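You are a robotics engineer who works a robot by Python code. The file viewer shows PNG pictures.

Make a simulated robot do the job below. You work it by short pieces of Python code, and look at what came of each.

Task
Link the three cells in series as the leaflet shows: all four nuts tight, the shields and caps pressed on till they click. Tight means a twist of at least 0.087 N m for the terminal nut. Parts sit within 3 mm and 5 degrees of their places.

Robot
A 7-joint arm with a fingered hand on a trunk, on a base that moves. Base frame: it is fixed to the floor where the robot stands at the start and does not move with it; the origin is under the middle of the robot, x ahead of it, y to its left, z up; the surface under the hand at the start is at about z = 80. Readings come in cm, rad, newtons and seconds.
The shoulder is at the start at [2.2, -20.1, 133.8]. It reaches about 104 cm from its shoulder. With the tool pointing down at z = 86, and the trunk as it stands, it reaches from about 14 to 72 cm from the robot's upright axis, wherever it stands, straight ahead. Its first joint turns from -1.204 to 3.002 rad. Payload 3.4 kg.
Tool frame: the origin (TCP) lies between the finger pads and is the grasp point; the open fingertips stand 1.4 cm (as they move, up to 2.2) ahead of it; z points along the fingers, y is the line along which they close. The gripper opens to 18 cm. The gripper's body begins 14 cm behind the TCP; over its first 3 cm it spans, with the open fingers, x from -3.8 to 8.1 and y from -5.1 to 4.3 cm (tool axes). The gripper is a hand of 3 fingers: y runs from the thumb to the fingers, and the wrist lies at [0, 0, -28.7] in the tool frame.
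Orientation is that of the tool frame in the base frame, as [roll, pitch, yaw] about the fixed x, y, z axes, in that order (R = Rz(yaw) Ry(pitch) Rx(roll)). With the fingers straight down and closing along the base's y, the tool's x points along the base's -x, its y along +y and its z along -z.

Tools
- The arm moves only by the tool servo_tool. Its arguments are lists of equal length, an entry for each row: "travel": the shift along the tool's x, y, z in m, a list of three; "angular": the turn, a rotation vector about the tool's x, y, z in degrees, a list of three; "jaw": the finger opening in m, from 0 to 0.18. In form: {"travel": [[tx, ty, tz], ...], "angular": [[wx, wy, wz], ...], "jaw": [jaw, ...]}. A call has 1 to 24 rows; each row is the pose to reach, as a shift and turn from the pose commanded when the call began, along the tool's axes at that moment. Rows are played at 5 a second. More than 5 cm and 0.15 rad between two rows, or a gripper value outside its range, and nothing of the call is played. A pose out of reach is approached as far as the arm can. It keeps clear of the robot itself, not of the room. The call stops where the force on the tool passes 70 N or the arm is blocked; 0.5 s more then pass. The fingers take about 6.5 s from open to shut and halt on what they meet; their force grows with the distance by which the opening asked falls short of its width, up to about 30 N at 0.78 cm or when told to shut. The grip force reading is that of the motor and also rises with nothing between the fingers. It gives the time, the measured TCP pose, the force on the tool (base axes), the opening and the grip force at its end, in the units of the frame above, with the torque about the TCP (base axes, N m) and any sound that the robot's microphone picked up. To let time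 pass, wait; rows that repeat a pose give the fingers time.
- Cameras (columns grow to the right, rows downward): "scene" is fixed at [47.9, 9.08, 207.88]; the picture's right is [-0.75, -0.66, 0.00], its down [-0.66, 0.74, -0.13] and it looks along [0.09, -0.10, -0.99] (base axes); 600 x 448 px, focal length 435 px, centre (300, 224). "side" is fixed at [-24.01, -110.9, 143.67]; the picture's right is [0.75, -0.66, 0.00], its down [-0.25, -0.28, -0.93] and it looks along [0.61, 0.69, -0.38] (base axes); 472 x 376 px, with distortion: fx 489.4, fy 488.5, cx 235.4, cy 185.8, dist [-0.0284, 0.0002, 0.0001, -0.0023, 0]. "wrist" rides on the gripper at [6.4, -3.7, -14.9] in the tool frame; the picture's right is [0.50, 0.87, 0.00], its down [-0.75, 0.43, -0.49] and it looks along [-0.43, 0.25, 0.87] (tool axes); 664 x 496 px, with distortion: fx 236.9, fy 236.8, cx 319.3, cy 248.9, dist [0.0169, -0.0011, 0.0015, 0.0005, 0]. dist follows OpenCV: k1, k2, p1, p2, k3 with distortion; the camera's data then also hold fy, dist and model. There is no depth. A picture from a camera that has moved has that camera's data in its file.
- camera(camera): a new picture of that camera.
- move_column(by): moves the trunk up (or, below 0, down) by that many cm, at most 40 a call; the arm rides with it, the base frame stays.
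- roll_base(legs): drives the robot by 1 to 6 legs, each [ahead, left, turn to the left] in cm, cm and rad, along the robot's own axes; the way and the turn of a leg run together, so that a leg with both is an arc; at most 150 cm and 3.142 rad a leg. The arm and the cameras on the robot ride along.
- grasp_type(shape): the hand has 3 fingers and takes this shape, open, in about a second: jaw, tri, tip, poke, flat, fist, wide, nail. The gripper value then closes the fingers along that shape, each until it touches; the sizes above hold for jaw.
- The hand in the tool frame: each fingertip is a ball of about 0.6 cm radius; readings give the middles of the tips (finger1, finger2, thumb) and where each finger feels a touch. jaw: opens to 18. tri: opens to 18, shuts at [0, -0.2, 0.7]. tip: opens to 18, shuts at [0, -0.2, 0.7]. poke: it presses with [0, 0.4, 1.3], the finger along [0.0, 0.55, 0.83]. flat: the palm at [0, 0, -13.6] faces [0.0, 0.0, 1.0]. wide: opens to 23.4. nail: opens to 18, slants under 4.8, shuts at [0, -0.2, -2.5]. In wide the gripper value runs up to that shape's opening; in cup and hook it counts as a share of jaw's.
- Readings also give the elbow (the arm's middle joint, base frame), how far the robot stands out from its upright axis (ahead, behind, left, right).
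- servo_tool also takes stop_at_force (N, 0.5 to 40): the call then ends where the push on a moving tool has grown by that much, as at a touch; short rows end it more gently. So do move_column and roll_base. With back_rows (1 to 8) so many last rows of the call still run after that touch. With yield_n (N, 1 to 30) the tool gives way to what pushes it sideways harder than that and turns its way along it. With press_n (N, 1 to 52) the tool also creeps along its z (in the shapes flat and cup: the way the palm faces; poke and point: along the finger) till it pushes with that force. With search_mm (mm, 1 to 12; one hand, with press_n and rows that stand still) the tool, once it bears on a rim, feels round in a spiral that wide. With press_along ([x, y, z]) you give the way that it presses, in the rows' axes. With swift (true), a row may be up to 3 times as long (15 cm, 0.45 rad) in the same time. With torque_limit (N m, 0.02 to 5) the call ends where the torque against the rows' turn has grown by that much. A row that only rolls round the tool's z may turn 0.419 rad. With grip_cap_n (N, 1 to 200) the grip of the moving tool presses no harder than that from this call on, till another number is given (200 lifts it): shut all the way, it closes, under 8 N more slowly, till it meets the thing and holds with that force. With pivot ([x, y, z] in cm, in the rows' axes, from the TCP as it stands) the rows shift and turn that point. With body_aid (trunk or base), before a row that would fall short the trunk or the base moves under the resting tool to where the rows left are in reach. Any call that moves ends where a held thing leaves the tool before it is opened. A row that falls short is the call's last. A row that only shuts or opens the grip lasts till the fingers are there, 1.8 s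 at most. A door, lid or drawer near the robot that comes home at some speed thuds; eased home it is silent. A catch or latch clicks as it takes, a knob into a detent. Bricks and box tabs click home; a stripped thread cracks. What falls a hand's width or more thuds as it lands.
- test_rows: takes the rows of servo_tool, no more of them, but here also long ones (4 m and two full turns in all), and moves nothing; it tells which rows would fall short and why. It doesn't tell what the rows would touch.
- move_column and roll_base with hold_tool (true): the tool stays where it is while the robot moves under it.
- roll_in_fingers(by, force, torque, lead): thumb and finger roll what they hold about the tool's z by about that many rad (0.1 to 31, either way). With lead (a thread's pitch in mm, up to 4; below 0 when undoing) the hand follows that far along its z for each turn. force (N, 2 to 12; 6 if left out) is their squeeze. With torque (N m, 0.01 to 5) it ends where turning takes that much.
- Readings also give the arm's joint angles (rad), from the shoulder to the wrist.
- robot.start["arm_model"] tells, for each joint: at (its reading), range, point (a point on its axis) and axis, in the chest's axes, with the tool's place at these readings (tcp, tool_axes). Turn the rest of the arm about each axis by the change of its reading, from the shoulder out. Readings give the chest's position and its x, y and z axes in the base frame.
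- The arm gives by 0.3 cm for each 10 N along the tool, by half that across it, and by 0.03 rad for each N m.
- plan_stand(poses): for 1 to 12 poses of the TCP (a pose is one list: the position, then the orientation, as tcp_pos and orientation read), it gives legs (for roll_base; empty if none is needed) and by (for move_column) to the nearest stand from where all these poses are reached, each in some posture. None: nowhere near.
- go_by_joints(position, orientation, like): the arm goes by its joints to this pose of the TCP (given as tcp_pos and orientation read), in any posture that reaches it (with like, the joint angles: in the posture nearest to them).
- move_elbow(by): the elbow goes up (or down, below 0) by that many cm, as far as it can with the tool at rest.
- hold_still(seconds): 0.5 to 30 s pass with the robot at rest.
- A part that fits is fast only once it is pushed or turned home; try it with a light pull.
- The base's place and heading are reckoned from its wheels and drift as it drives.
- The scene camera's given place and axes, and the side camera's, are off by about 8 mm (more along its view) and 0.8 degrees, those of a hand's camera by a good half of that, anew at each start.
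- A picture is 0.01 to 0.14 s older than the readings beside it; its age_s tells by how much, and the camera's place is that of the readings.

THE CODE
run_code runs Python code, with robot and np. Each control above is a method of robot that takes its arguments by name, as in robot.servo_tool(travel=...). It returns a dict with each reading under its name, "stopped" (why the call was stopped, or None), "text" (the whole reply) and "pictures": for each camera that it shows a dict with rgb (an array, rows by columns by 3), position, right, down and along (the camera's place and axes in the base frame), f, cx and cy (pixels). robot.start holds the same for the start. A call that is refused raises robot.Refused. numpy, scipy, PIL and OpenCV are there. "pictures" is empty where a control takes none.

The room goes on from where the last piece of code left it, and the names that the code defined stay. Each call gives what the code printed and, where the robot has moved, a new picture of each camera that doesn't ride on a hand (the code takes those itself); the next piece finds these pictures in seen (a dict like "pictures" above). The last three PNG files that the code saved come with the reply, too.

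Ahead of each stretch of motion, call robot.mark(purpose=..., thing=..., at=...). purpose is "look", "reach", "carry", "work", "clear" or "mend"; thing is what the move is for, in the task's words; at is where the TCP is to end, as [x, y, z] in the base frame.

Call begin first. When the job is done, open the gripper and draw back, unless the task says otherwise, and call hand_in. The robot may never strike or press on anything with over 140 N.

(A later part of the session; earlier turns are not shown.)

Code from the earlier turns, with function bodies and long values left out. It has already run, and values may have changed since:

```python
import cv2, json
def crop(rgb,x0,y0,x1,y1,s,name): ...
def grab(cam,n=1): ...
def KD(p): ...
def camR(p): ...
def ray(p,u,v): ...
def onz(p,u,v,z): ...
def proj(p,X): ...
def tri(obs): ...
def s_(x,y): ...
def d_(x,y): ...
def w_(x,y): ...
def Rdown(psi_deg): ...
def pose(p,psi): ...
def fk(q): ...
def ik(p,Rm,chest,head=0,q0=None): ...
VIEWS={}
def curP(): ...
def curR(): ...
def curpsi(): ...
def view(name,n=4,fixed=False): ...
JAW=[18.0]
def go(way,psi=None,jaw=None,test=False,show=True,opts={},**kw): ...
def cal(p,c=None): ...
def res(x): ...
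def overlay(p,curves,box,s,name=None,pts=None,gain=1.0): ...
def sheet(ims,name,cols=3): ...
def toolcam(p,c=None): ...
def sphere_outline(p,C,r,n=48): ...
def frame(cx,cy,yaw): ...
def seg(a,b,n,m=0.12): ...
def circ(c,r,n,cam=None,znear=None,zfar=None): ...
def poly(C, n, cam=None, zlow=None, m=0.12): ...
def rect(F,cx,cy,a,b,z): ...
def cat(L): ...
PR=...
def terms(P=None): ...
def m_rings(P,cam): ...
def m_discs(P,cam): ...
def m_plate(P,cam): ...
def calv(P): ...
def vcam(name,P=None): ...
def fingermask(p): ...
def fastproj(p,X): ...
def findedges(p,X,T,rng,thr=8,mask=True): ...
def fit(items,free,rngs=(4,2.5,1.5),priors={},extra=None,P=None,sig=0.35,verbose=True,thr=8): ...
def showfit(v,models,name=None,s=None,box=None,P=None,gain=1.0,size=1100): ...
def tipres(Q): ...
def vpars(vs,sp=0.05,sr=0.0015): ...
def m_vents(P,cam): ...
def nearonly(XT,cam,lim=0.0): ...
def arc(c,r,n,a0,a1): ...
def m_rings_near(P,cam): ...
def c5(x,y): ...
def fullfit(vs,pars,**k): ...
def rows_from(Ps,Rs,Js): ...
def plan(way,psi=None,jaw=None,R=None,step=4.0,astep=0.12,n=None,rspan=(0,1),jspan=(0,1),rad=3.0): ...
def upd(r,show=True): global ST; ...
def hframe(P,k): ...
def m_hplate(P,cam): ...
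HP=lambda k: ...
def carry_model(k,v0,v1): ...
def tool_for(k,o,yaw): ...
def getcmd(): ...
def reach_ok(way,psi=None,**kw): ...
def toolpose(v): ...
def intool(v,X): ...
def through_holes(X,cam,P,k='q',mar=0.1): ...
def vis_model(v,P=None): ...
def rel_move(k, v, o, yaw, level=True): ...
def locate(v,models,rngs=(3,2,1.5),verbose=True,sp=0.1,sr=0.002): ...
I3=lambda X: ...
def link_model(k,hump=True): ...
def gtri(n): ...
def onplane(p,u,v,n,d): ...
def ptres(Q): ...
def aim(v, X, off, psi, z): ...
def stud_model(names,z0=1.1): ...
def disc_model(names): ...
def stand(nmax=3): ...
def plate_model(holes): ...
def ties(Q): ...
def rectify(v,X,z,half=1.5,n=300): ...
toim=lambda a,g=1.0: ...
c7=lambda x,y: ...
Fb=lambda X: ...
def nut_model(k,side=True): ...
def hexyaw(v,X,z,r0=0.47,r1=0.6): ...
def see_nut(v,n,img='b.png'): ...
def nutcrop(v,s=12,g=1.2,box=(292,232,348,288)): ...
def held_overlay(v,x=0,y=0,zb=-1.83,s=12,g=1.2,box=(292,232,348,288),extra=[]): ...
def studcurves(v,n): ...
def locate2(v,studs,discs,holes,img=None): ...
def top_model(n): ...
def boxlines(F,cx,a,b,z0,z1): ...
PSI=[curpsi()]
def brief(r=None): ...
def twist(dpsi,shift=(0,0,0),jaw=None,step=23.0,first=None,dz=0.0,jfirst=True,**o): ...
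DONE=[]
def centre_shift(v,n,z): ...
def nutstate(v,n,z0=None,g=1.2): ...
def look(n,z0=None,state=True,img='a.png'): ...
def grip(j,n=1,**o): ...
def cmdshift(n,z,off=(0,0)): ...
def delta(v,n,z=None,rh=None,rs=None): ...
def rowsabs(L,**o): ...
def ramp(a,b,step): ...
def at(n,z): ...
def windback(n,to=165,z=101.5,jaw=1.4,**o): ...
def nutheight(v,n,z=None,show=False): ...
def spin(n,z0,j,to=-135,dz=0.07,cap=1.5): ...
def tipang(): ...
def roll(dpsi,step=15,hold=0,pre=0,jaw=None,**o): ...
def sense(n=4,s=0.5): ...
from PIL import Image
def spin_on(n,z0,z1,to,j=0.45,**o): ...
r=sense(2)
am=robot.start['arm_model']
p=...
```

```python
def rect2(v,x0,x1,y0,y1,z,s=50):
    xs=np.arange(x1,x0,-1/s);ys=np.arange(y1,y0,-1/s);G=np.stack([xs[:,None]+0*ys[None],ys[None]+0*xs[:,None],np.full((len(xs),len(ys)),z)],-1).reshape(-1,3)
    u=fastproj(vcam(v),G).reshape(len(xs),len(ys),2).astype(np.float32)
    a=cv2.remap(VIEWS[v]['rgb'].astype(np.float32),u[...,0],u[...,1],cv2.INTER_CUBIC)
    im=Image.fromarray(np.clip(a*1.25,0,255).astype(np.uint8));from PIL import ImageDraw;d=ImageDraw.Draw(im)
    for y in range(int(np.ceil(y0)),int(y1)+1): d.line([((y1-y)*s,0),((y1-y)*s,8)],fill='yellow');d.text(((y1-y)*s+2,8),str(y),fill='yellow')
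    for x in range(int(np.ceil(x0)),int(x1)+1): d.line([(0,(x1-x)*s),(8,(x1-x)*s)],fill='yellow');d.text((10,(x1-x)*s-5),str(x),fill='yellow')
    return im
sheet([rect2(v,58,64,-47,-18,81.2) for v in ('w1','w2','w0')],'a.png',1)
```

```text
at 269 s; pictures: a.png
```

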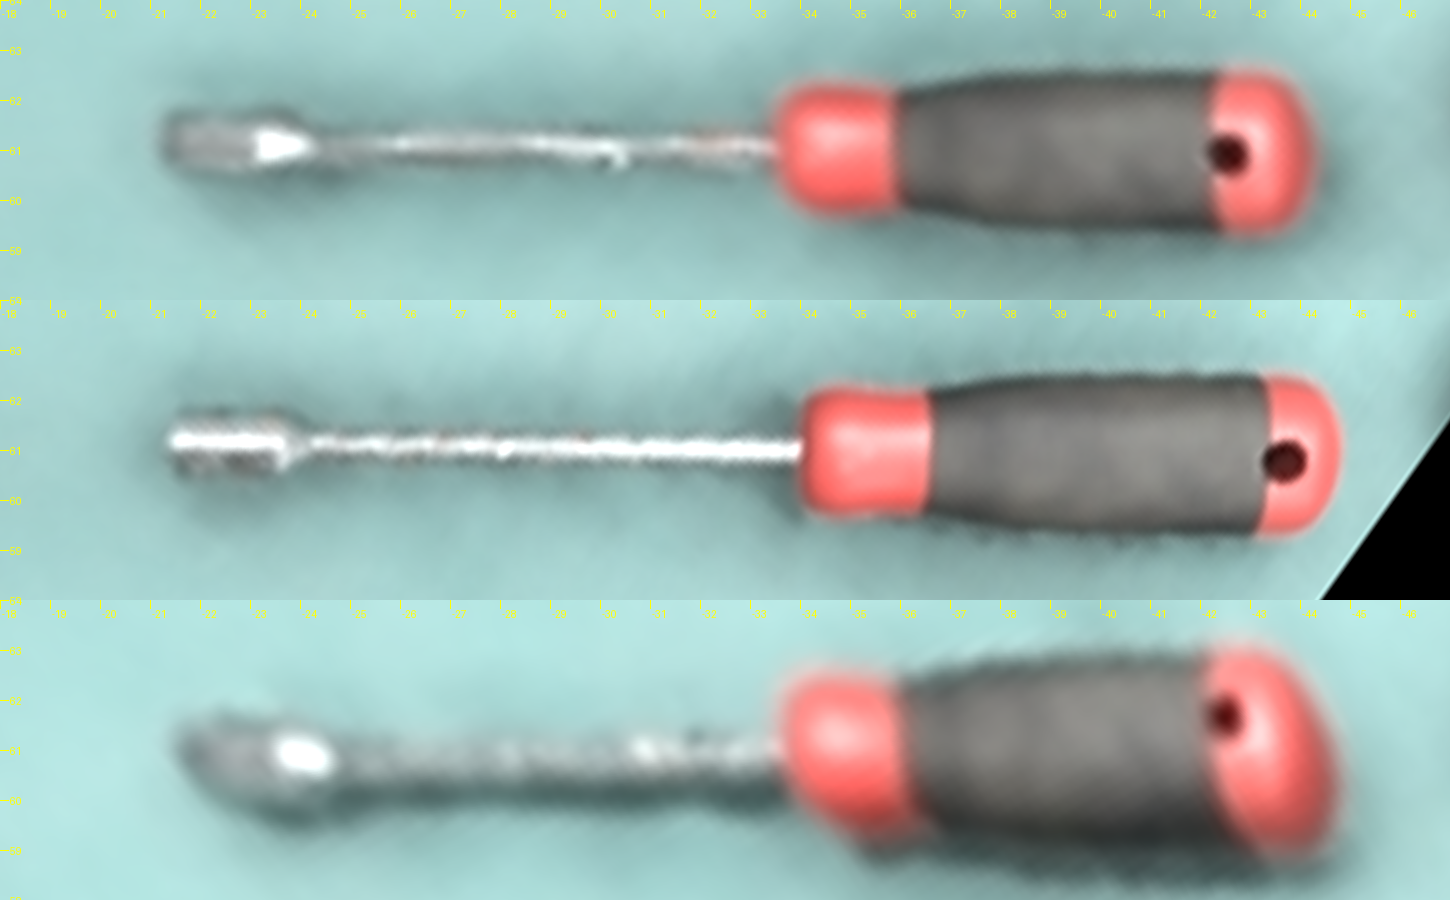

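```python
def path(way,psi,jaw,step=4.0,astep=8.3,rspan=(0,1),jspan=(0,1),rad=3.0,nmin=1):
    pts=[getcmd()[0]]+[np.array(w,float) for w in way];dense=[pts[0]]
    for i in range(1,len(pts)-1):
        a,b,c=pts[i-1:i+2];la=np.linalg.norm(b-a);lc=np.linalg.norm(c-b);s=b+(a-b)/la*min(rad,la/2);e=b+(c-b)/lc*min(rad,lc/2)
        dense+=[(1-t)**2*s+2*t*(1-t)*b+t*t*e for t in np.linspace(0,1,12)]
    dense=np.array(dense+[pts[-1]]);sl=np.r_[0,np.cumsum(np.linalg.norm(np.diff(dense,axis=0),axis=1)+1e-9)];L=sl[-1]
    yv=getcmd()[1].as_matrix()[:,1];p0=np.degrees(np.arctan2(-yv[0],yv[1]));p0+=360*round((PSI[0]-p0)/360)
    u=np.linspace(0,1,600);ur=np.clip((u-rspan[0])/(rspan[1]-rspan[0]),0,1)
    w=np.r_[0,np.cumsum(np.maximum(np.diff(u)*L/step,np.diff(ur)*abs(psi-p0)/astep))]
    for n in range(nmin,80):
        v=np.minimum(1,np.minimum(np.arange(n)+1,n-np.arange(n))/2.0)
        if v.sum()>=w[-1]*v.max(): break
    U=np.interp(np.cumsum(v)/v.sum()*w[-1],w,u);f=lambda s:np.clip((U-s[0])/(s[1]-s[0]),0,1)
    return [([np.interp(x*L,sl,dense[:,k]) for k in range(3)],p0+(psi-p0)*a,JAW[0]+(jaw-JAW[0])*j) for x,a,j in zip(U,f(rspan),f(jspan))]
def tst(L):
    c0=getcmd()[0];L=L if len(L)<=24 else [L[i] for i in np.linspace(0,len(L)-1,24).round().astype(int)]
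    t=robot.test_rows(**rows_from([curP()+np.array(p,float)-c0 for p,_,_ in L],[Rdown(a) for _,a,_ in L],[j for _,_,j in L]))['text'];print(len(L),t[:300]);return t.startswith('every row')
def run(L,**o):
    for i in range(0,len(L),24):
        r=rowsabs(L[i:i+24],**o)
        if r['stopped']: raise RuntimeError(r['stopped'])
    return r
def mark(p,t,a): robot.mark(purpose=p,thing=t,at=[round(float(x),2) for x in a])
print({k:np.round(v,2) for k,v in terms().items()})
L=path([[52.9,6.5,103.5],[74.3,6.55,103.5],[74.1,6.55,84]],71,2.2,rspan=(0.04,0.62),jspan=(0,0.1))
assert tst(L)
mark('reach','second nut',[73.97,6.57,81.4])
r=run(L,grip_cap_n=8)
view('d1');Q=see_nut('d1','D')
```

```text
{'nr': array([51.83, -3.45, 97.84]), 'nm': array([52.34,  1.52, 97.84]), 'nl': array([52.85,  6.5 , 97.84]), 'fr': array([63.96, -4.7 , 97.84]), 'fm': array([64.47,  0.27, 97.84]), 'fl': array([64.98,  5.25, 97.84])}
24 every row is in reach
fingertips at the last pose, as now bent (base frame): [[73.6, 6.3, 83.5], [73.9, 7.2, 83.4], [74.7, 6.4, 83.5]]
t 274.4 pos [74.39, 6.53, 85.96] psi 71.1 F [-0.9, -0.8, 0.5]  T [-0.02, 0.0, 0.01] w 2.27 g 0.1 tips [[1.51, 0.9, 0.68], [-1.54, 0.97, 0.65], [0.03, -1.66, 0.73]] touch None q7 -1.637  []
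t 275.1 pos [74.21, 6.5, 83.85] psi 71.0 F [-0.5, -0.8, -0.8]  T [-0.02, -0.02, 0.02] w 2.27 g 0.0 tips [[1.51, 0.9, 0.68], [-1.54, 0.97, 0.65], [0.03, -1.66, 0.73]] touch None q7 -1.655  []
NDx=73.916(0.010) NDy=6.532(0.009) NDyaw=0.698(0.071)
[('d1', 'nutND', 34, 0.29)]
in tool [0.079 0.199 3.884] yaw 39.99233606289071 (np.float64(40.3), np.float64(2.6))
at 275 s; pictures: scene, side, b.png
```

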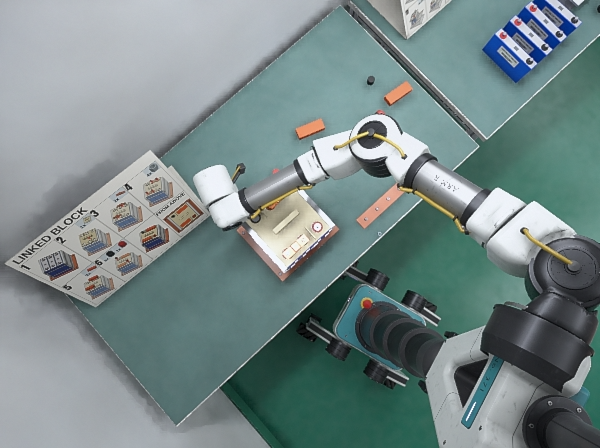

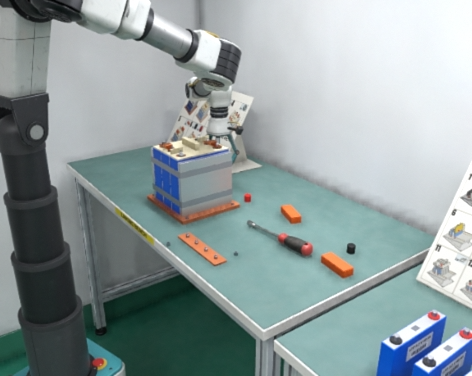

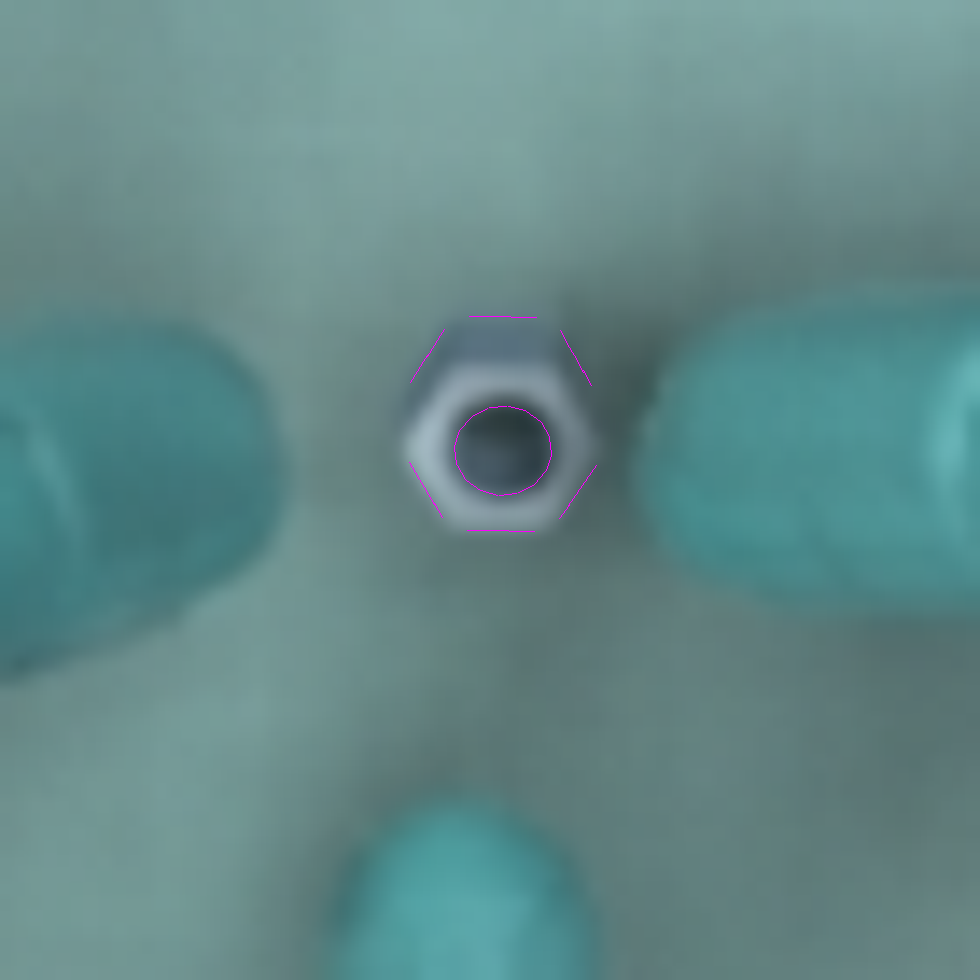

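```python
def pick_nut(Q,k,v):
    c=getcmd()[0];X=np.array([Q['N'+k+'x'],Q['N'+k+'y']]);e=0.5*(c[:2]-toolpose(v)[0][:2]);t=X+e
    r=rowsabs([([*t,z],PSI[0],1.7) for z in (82.8,81.9,81.55,81.35,81.2)],stop_at_force=2.5);tipang()
    return t
t=pick_nut(Q,'D','d1')
view('d2');Q2=see_nut('d2','D');print(toolpose('d2')[0])
```

```text
t 277.1 pos [73.86, 6.41, 81.41] psi 71.1 F [-0.1, 0.1, 0.5]  T [-0.01, 0.0, 0.06] w 1.74 g 0.1 tips [[1.32, 0.82, 0.63], [-1.27, 0.74, 0.76], [-0.04, -1.44, 0.72]] touch [None, None, [0.12, -1.61, 1.46]] q7 -1.677 stopped in row 5: the force on the tool changed by as much as was asked; the commanded pose now lies on the row's line, as far along as the tool got []
tip r [1.55 1.47 1.44] lag [-1.8 -2.8  4.1]
NDx=74.018(0.011) NDy=6.500(0.017) NDyaw=-0.156(0.099)
[('d2', 'nutND', 20, 0.41)]
in tool [-0.086  0.034  1.416] yaw -8.940778702814075 (np.float64(41.8), np.float64(2.3))
[74.018  6.402 81.446]
at 277 s; pictures: scene, side, b.png
```

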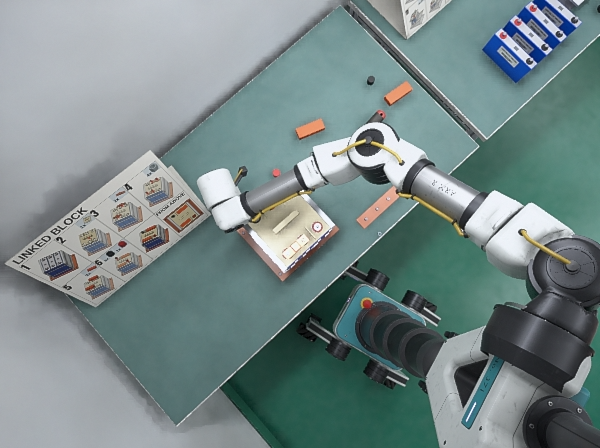

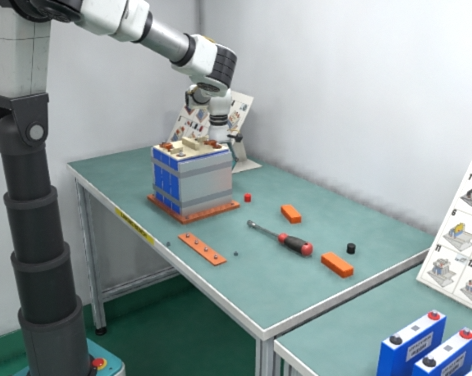

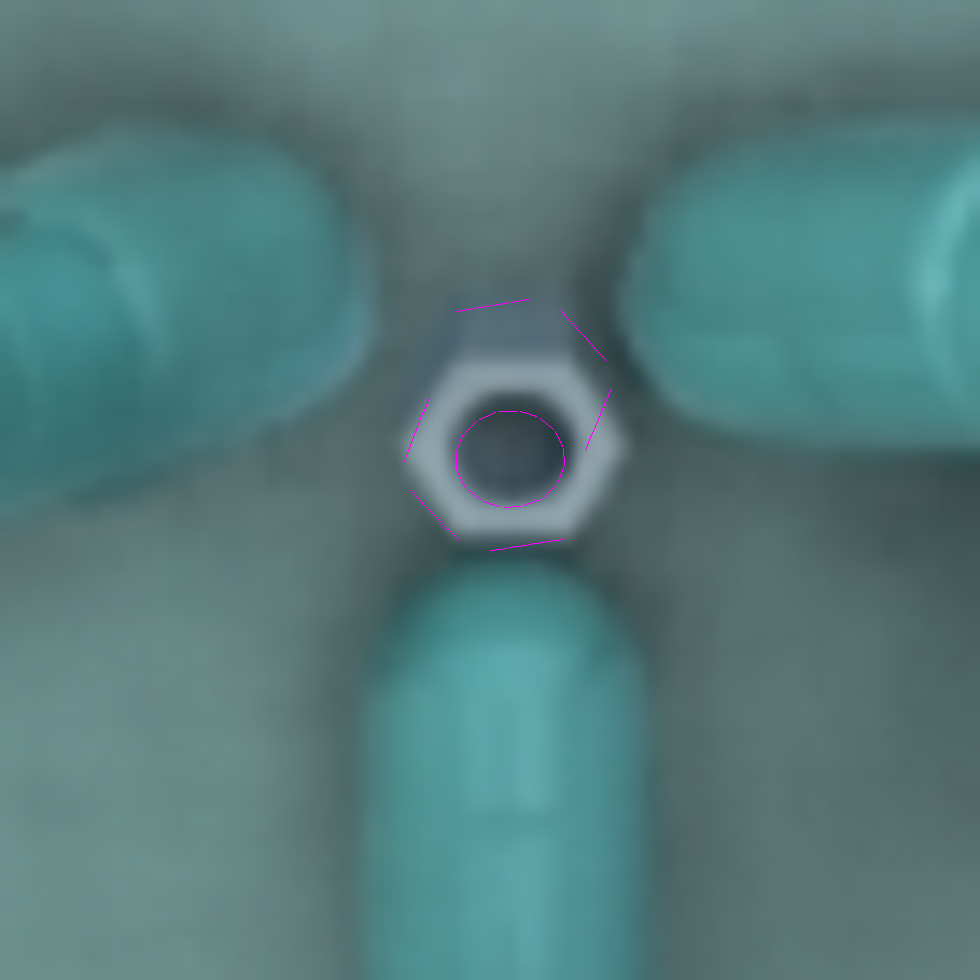

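```python
c=getcmd()[0];print(c)
r=run([(c+[0,0.03,-0.1],71,0)]*2,grip_cap_n=3.5);tipang()
assert r['grasp_force']>2 and r['gripper_width']>0.5
mark('carry','second nut',at('fm',100.7))
r=run([(c+[0,0.03,z_],71,0) for z_ in (0.4,1.2,2.0)]);tipang()
view('d3');sheet([held_overlay('d3',0,0,1.4),nutcrop('d3',box=(280,230,360,310),s=8)],'a.png',2)
```

```text
[73.906  6.557 81.603]
t 278.1 pos [73.81, 6.41, 81.42] psi 71.0 F [-0.2, 0.2, 1.4]  T [-0.02, -0.03, 0.0] w 0.65 g 3.1 tips [[0.88, 0.48, 0.74], [-0.88, 0.48, 0.73], [0.01, -0.85, 0.75]] touch [[0.48, 0.38, 0.69], [-0.36, 0.28, 0.67], [0.04, -0.68, 0.95]] q7 -1.674  []
tip r [1.   1.   0.85] lag [ 1.4 -4.4  1.8]
t 279.4 pos [73.81, 6.68, 83.52] psi 71.0 F [0.1, -0.2, 0.0]  T [0.0, 0.02, -0.01] w 0.6 g 3.5 tips [[0.88, 0.48, 0.74], [-0.88, 0.48, 0.73], [0.01, -0.85, 0.75]] touch [[0.45, 0.28, 0.73], [-0.4, 0.26, 0.63], [0.02, -0.48, 0.72]] q7 -1.651  []
tip r [1.   1.   0.85] lag [ 1.4 -4.4  1.8]
at 279 s; pictures: scene, side, a.png
```

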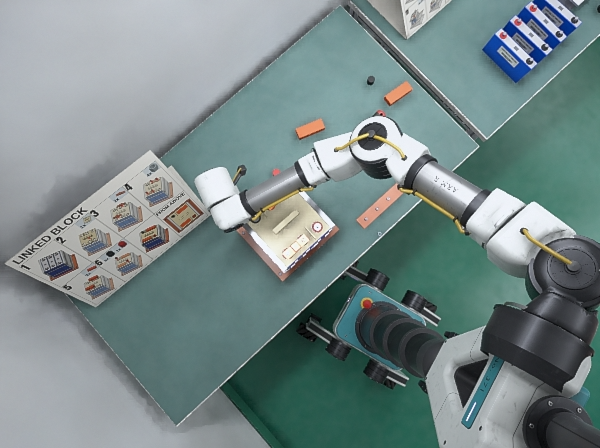

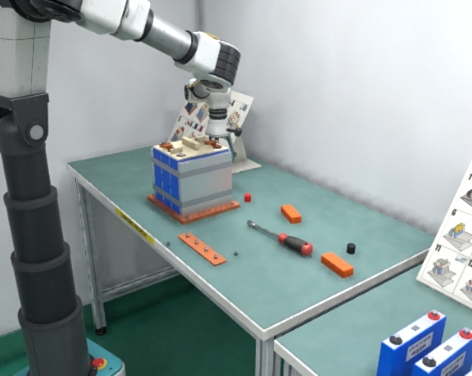

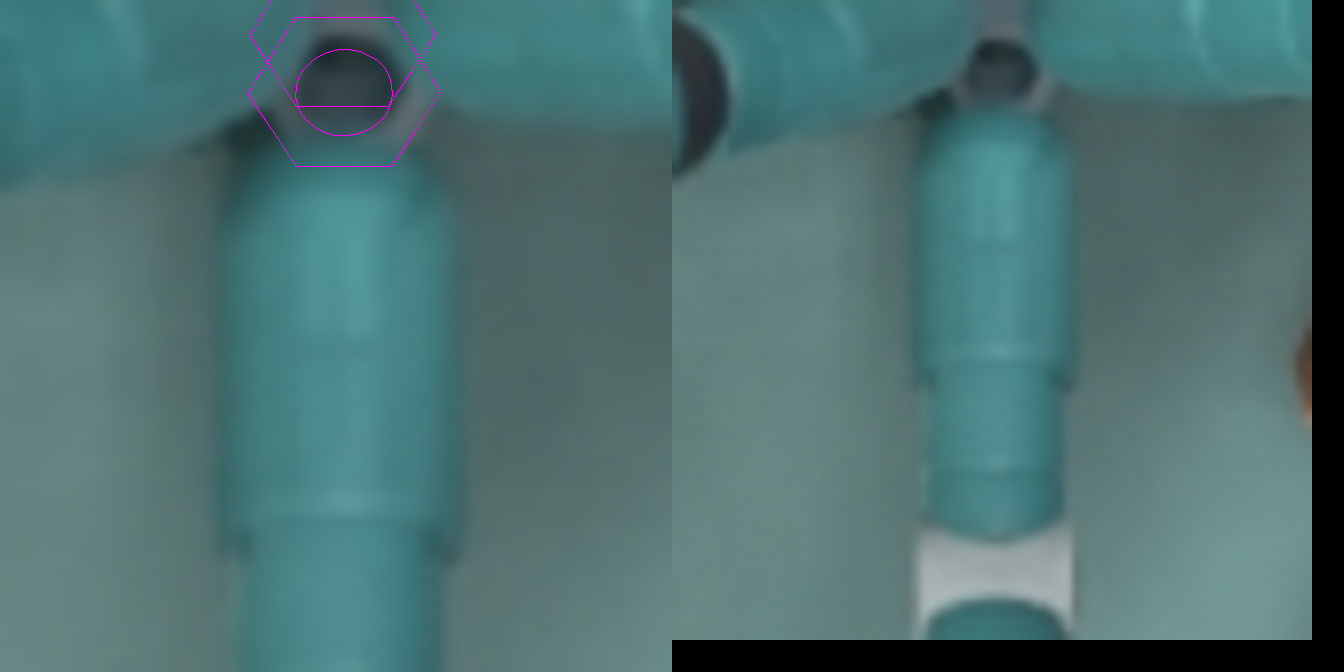

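```python
L=path([[74.0,6.55,103.2],at('fm',103.2),at('fm',101.95)],160,0,rspan=(0.35,0.95),step=3.5)
assert tst(L)
r=run(L);tipang()
v,_,_=look('fm',state=False)
def heldhole(v,zt=0.6,img='b.png'):
    p=VIEWS[v];fm=fingermask(p).copy();p['fm']=np.zeros_like(fm);o,Rt=toolpose(v);Q=dict(PR);Q.update(Hx=0.03,Hy=-0.03,Hr=0.3)
    t=np.radians(np.linspace(-30-110,-30+110,18))
    def m_h(P,cam): return (np.c_[P['Hx']+P['Hr']*np.cos(t),P['Hy']+P['Hr']*np.sin(t),0*t+zt]@Rt.T+o),np.c_[-np.sin(t),np.cos(t),0*t]@Rt.T
    try: fit([(v,m_h)],['Hx','Hy','Hr'],P=Q,rngs=(1.8,1.2,1.0),priors=dict(Hr=(0.3,0.015)),thr=5,verbose=False)
    finally: p['fm']=fm
    print('hole in tool',np.round([Q['Hx'],Q['Hy'],Q['Hr']],3));showfit(v,[m_h],img,P=Q,box=(300,218,342,258),s=16,gain=1.3);return np.array([Q['Hx'],Q['Hy']])
heldhole('d3',img='c.png');h=heldhole(v)
```

```text
16 every row is in reach
fingertips at the last pose, as now bent (base frame): [[65.2, -0.5, 101.2], [63.6, 0.1, 101.2], [64.8, 1.2, 101.2]]
t 283.1 pos [64.33, 0.32, 101.83] psi 159.9 F [0.1, -0.1, 0.3]  T [0.02, 0.04, 0.02] w 0.82 g 3.9 tips [[0.88, 0.48, 0.74], [-0.88, 0.48, 0.73], [0.01, -0.85, 0.75]] touch [[0.51, 0.24, 0.68], [-0.39, 0.33, 0.64], [0.0, -0.41, 0.77]] q7 -2.882  []
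tip r [1.   1.   0.85] lag [ 1.4 -4.4  1.8]
n44 tool [ 64.383   0.179 101.907] [ 3.137  0.002 -0.35 ] corr [0.023 0.037 0.055] plate 0.051 -0.012
stud in tool [ 0.056 -0.127  2.044]
hole in tool [ 0.07  -0.004  0.315]
hole in tool [0.058 0.032 0.308]
at 283 s; pictures: scene, side, a.png, c.png, b.png
```

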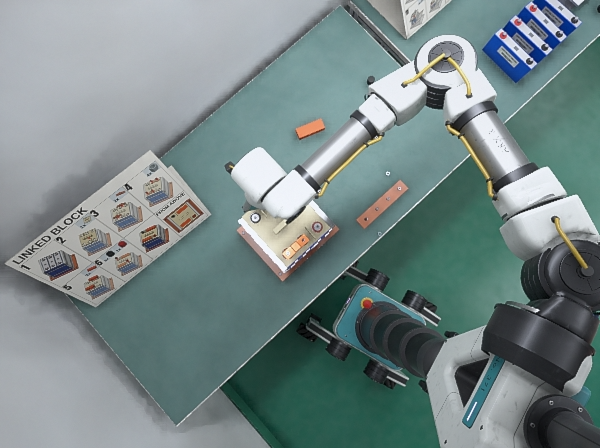

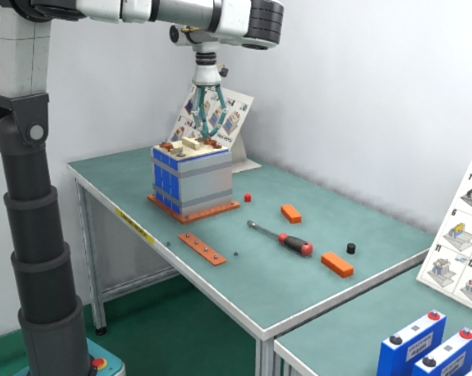

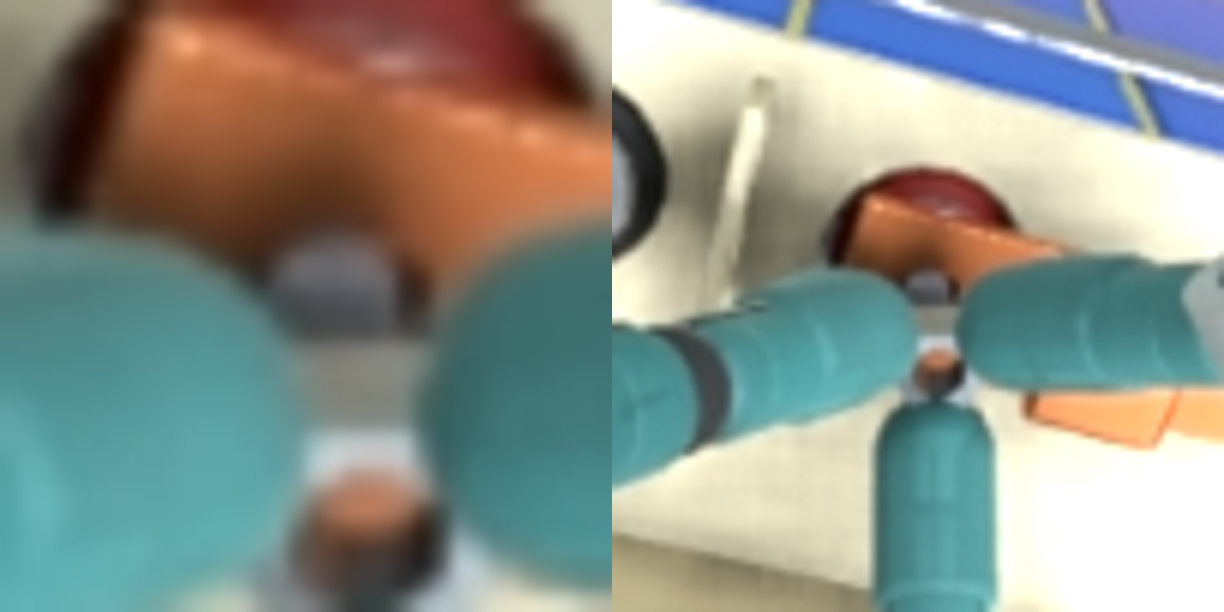

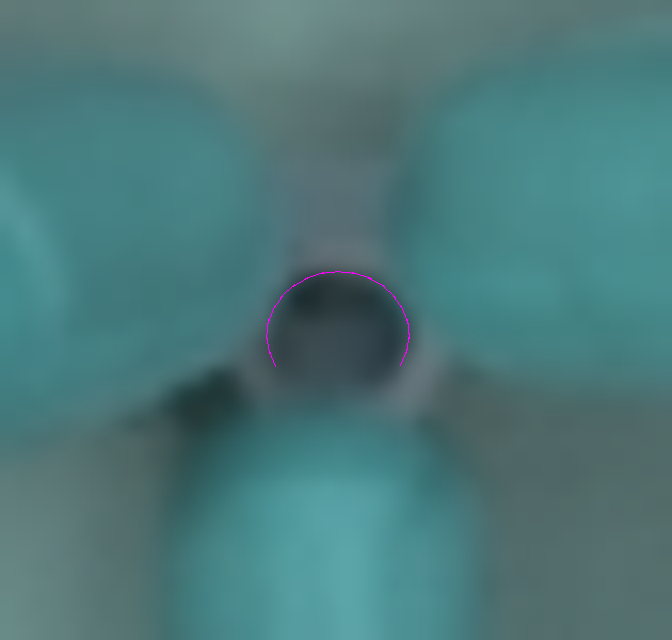

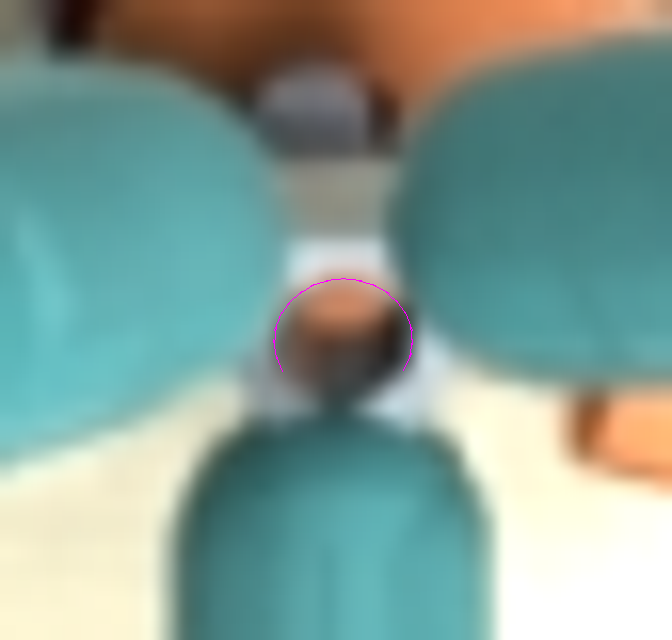

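```python
def over_stud(n,v,h,dz):
    o,Rt=toolpose(v);d=terms()[n]+[0,0,PR['sh']]-(o+Rt@[h[0],h[1],1.4]);print('stud - nut',d.round(3));return getcmd()[0]+[d[0],d[1],d[2]+dz]
t=over_stud('fm',v,[0.06,0.02],0.12)
r=rowsabs([(t+[0,0,0.2],160,0),(t,160,0)],stop_at_force=2)
v,_,_=look('fm',state=False);h=heldhole(v);t2=over_stud('fm',v,h,0)
```

```text
stud - nut [ 0.044  0.137 -0.645]
t 284.2 pos [64.52, 0.41, 101.43] psi 159.8 F [0.5, -0.6, 0.3]  T [-0.02, -0.03, 0.0] w 0.78 g 3.6 tips [[0.88, 0.59, 0.76], [-0.88, 0.48, 0.73], [0.01, -0.85, 0.75]] touch [[0.53, 0.36, 0.72], [-0.45, 0.29, 0.79], [0.05, -0.39, 0.77]] q7 -2.882  []
n45 tool [ 64.457   0.36  101.43 ] [ 3.141  0.001 -0.35 ] corr [-0.154  0.121  0.06 ] plate 0.05 -0.008
stud in tool [0.046 0.077 1.569]
hole in tool [0.054 0.055 0.296]
stud - nut [-0.015 -0.018 -0.169]
at 284 s; pictures: scene, side, a.png, b.png
```

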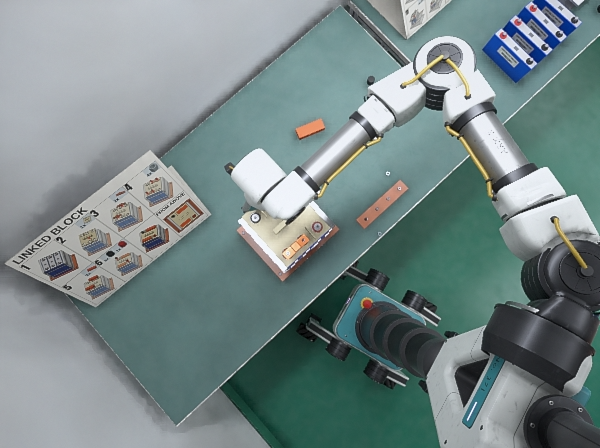

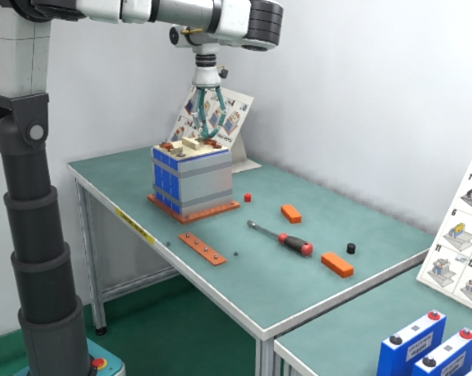

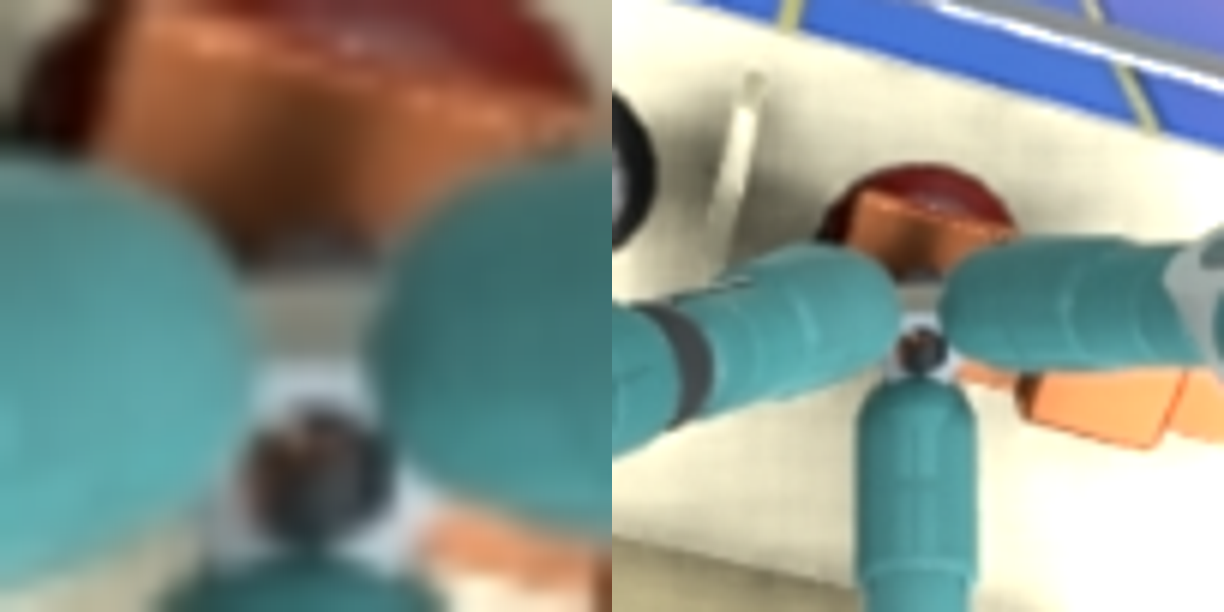

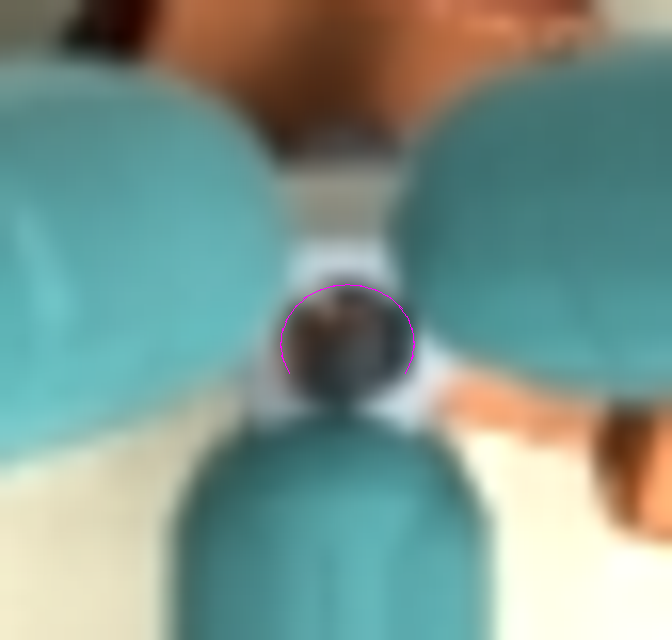

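```python
r=rowsabs([(t2+[0,0,-d],160,0) for d in (0,0.18,0.36,0.54,0.72,0.85)],stop_at_force=2.5);tipang()
v,_,_=look('fm',state=False);h=heldhole(v);over_stud('fm',v,h,0)
```

```text
t 286.1 pos [64.41, 0.47, 100.67] psi 159.8 F [-0.4, -1.8, 1.8]  T [0.01, -0.02, 0.02] w 0.82 g 3.5 tips [[0.88, 0.59, 0.76], [-0.9, 0.65, 0.71], [-0.04, -0.81, 0.7]] touch [[0.51, 0.43, 0.71], [-0.4, 0.31, 0.73], [0.07, -0.47, 0.68]] q7 -2.882 stopped in row 6: the force on the tool changed by as much as was asked; the commanded pose now lies on the row's line, as far along as the tool got []
tip r [1.06 1.11 0.81] lag [-3.8  2.8  5.3]
n46 tool [ 64.415   0.366 100.643] [-3.14   0.    -0.351] corr [ 0.035  0.078 -0.048] plate 0.05 -0.002
stud in tool [0.086 0.07  0.781]
hole in tool [0.055 0.012 0.266]
stud - nut [ 0.009 -0.066  0.618]
at 286 s; pictures: scene, side, a.png, b.png
```

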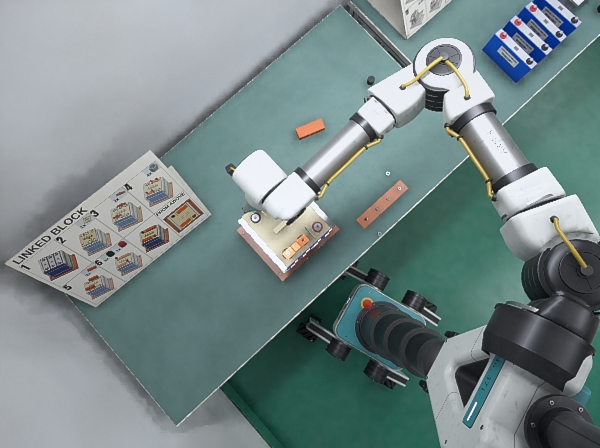

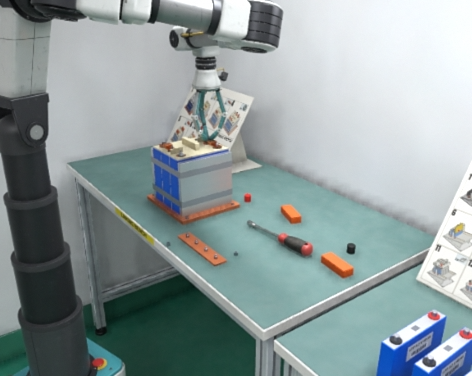

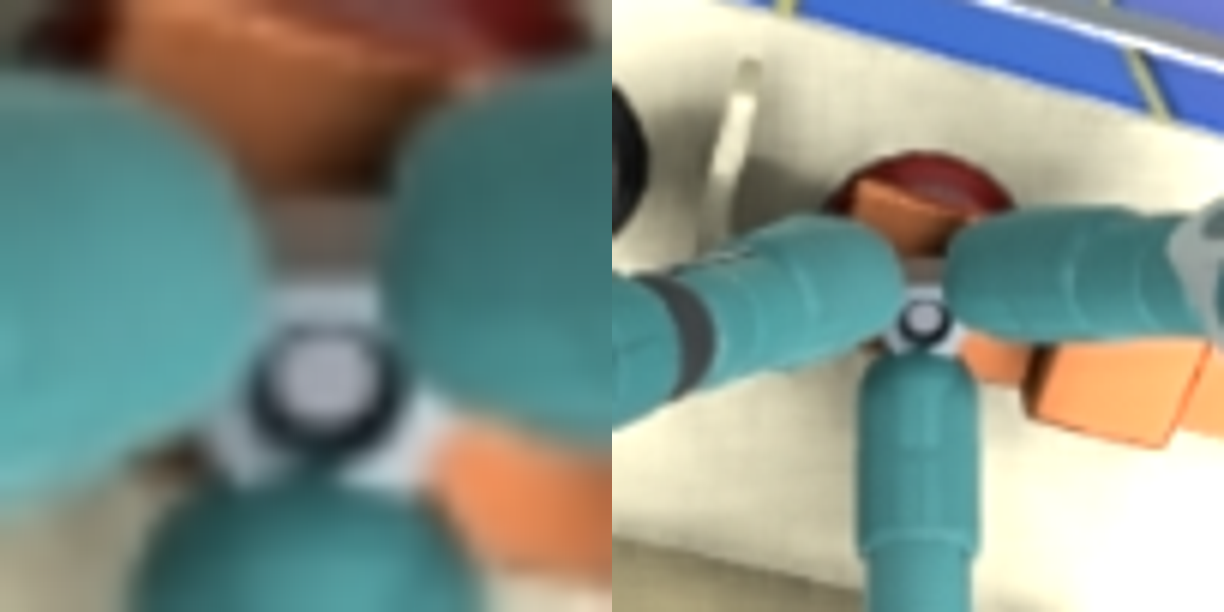

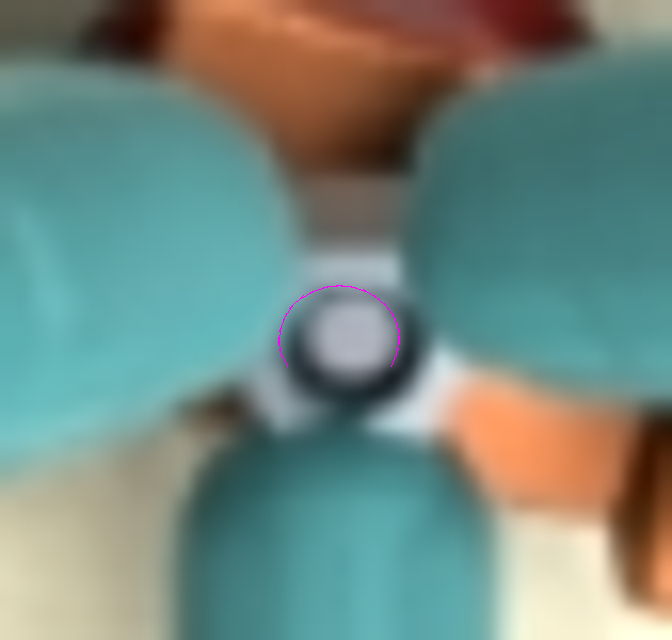

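```python
mark('work','second nut',at('fm',100.65))
print(getcmd()[0])
A=ramp(152,-160,20)
r=rowsabs([(at('fm',100.64),152,0)]+[(at('fm',100.64),a,0) for a in A],torque_limit=0.08,grip_cap_n=2.5);tipang()
```

```text
[ 64.535   0.461 100.623]
t 290.0 pos [64.47, 0.26, 100.76] psi -160.0 F [1.4, 0.4, 1.0]  T [0.01, -0.01, 0.0] w 0.82 g 2.4 tips [[0.8, 0.65, 0.55], [-0.79, 0.47, 0.6], [-0.02, -1.07, 0.78]] touch [[0.42, 0.26, 0.73], [-0.85, 0.5, 0.7], [0.05, -0.6, 0.85]] q7 2.553  []
tip r [1.03 0.92 1.07] lag [-9.1 -2.3  3.6]
at 290 s; pictures: scene, side
```

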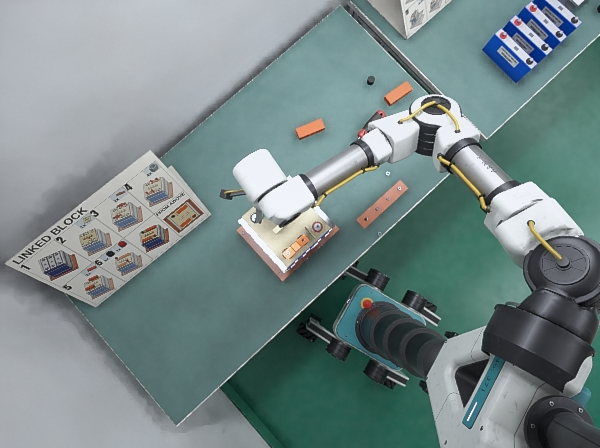

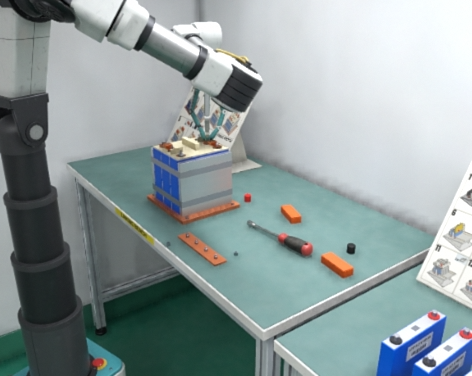

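```python
r=windback('fm',to=160,z=101.65,jaw=1.4,grip_cap_n=8);assert not r['stopped']
v,z,y=look('fm',100.03);nutheight(v,'fm')
```

```text
t 293.8 pos [64.46, 0.22, 101.57] psi 159.9 F [-0.3, 0.7, -0.3]  T [-0.03, 0.0, 0.02] w 1.3 g 0.2 tips [[1.24, 0.69, 0.8], [-1.2, 0.68, 0.8], [0.02, -1.43, 0.71]] touch None q7 -2.889  []
n47 tool [ 64.454   0.18  101.626] [ 3.137  0.002 -0.352] corr [-0.027  0.054  0.007] plate 0.045 -0.017
nut top 100.057 yaw 50.7 (harmonic 51.8 3.9) r 0.505; stud in tool [-0.011 -0.1    1.764]
n47 top by stud 100.026  by plate 100.057  yaw 50.1  cross -0.005
at 294 s; pictures: scene, side, a.png
```

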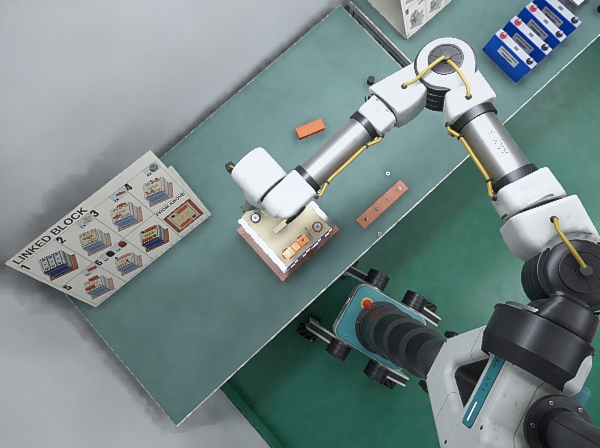

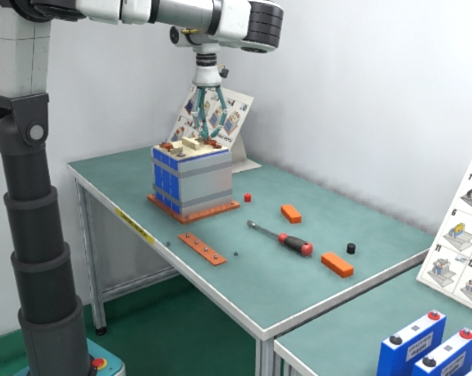

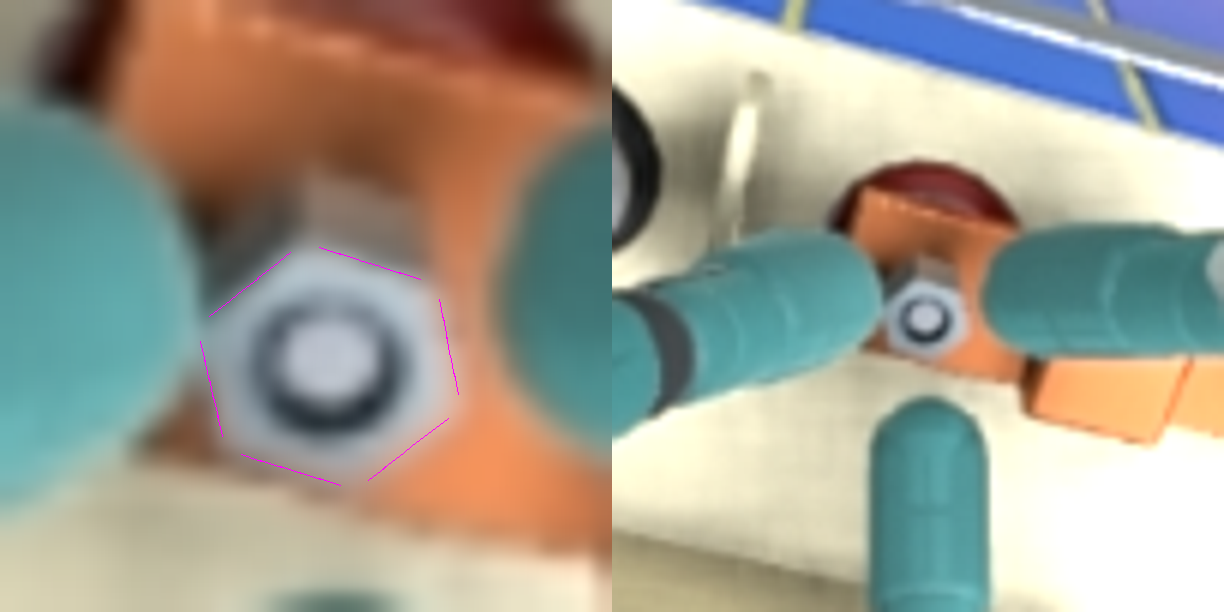

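```python
def stroke(n,z,top,to,cap=2.5):
    p0=PSI[0];A=ramp(p0-8,to,21)
    r=rowsabs([(at(n,z+0.4),p0,1.4),(at(n,z),p0,1.4),(at(n,z),p0,0.4),(at(n,z),p0-8,0.4)]+[(at(n,z),a,0.4) for a in A],torque_limit=0.08,grip_cap_n=cap);return r
def cycle(n,z,ztop,y0,hi=160,lo=-160,back=True):
    p0=PSI[0];r=stroke(n,z,ztop,lo);assert not r['stopped']
    if not back: return
    r=windback(n,to=hi,z=101.6,jaw=1.4,grip_cap_n=8);assert not r['stopped']
    v,zt,y=look(n,ztop-0.085);print('expected yaw %.1f got %.1f'%((y0+lo-p0)%60,y));return zt,y
zt,y=cycle('fm',100.64,100.04,50.7)
zt,y=cycle('fm',100.62,zt,y)
```

```text
t 296.4 pos [65.01, 0.28, 100.66] psi 111.6 F [4.5, 0.4, 1.5]  T [0.0, -0.05, 0.07] w 0.95 g 2.3 tips [[1.1, -0.47, 0.58], [-1.11, 0.45, 0.76], [0.05, -0.77, 0.58]] touch [[1.59, 0.3, 0.71], [-0.62, 0.48, 0.77], None] q7 -2.063 stopped in row 8: the torque grew by the amount asked; the commanded pose is now the measured one []
Traceback (most recent call last):
  File "code110", line 9, in <module>
    zt,y=cycle('fm',100.64,100.04,50.7)
         ~~~~~^^^^^^^^^^^^^^^^^^^^^^^^^
  File "code110", line 5, in cycle
    p0=PSI[0];r=stroke(n,z,ztop,lo);assert not r['stopped']
                                           ^^^^^^^^^^^^^^^^
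AssertionError
at 296 s; pictures: scene, side
```

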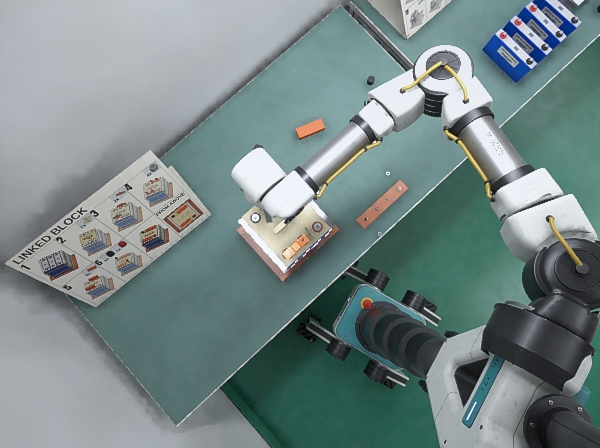

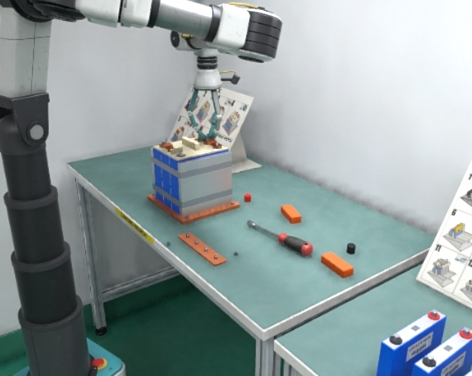

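```python
mark('mend','second nut',at('fm',100.9))
p0=PSI[0]
r=run([(np.array(at('fm',101.2))+[0.2,0,0],p0+4,1.0),(at('fm',101.65),p0+8,0.45),(at('fm',101.5),p0+8,0.45)],grip_cap_n=8);tipang()
mark('work','second nut',at('fm',100.85))
r=spin('fm',100.9,0.45,to=-160);tipang();assert not r['stopped']
r=windback('fm',to=160,z=101.6,jaw=1.4,grip_cap_n=8);assert not r['stopped']
v,zt,y=look('fm',99.96);nutheight(v,'fm')
```

```text
t 297.3 pos [64.46, 0.33, 101.48] psi 119.2 F [0.1, 0.0, -0.5]  T [-0.01, 0.02, 0.01] w 0.41 g 0.0 tips [[0.62, 0.47, 0.73], [-0.65, 0.42, 0.7], [-0.04, -0.9, 0.7]] touch None q7 -2.189  []
tip r [0.78 0.77 0.9 ] lag [-7.2 -0.1  5. ]
t 301.3 pos [64.35, 0.43, 100.9] psi -159.9 F [-0.1, -1.2, 2.7]  T [-0.04, -0.01, 0.02] w 0.74 g 1.4 tips [[0.83, 0.51, 0.71], [-0.83, 0.56, 0.73], [-0.04, -0.91, 0.74]] touch [[0.44, 0.28, 0.83], [-0.59, 0.21, 0.98], [0.08, -0.49, 0.92]] q7 2.545  []
tip r [0.97 1.   0.91] lag [-1.6  1.   5. ]
t 305.1 pos [64.47, 0.26, 101.47] psi 160.0 F [1.2, -0.1, 0.2]  T [0.02, 0.0, -0.03] w 1.49 g 0.1 tips [[1.12, 0.67, 0.74], [-1.11, 0.67, 0.79], [-0.03, -1.31, 0.67]] touch None q7 -2.885  []
n48 tool [ 64.454   0.126 101.586] [ 3.139  0.001 -0.352] corr [-0.036  0.017  0.002] plate 0.043 -0.009
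nut top 99.750 yaw 59.3 (harmonic 44.2 2.9) r 0.453; stud in tool [-0.032 -0.147  1.724]
n48 top by stud 99.770  by plate 99.781  yaw 8.1  cross -0.077
at 305 s; pictures: scene, side, a.png
```

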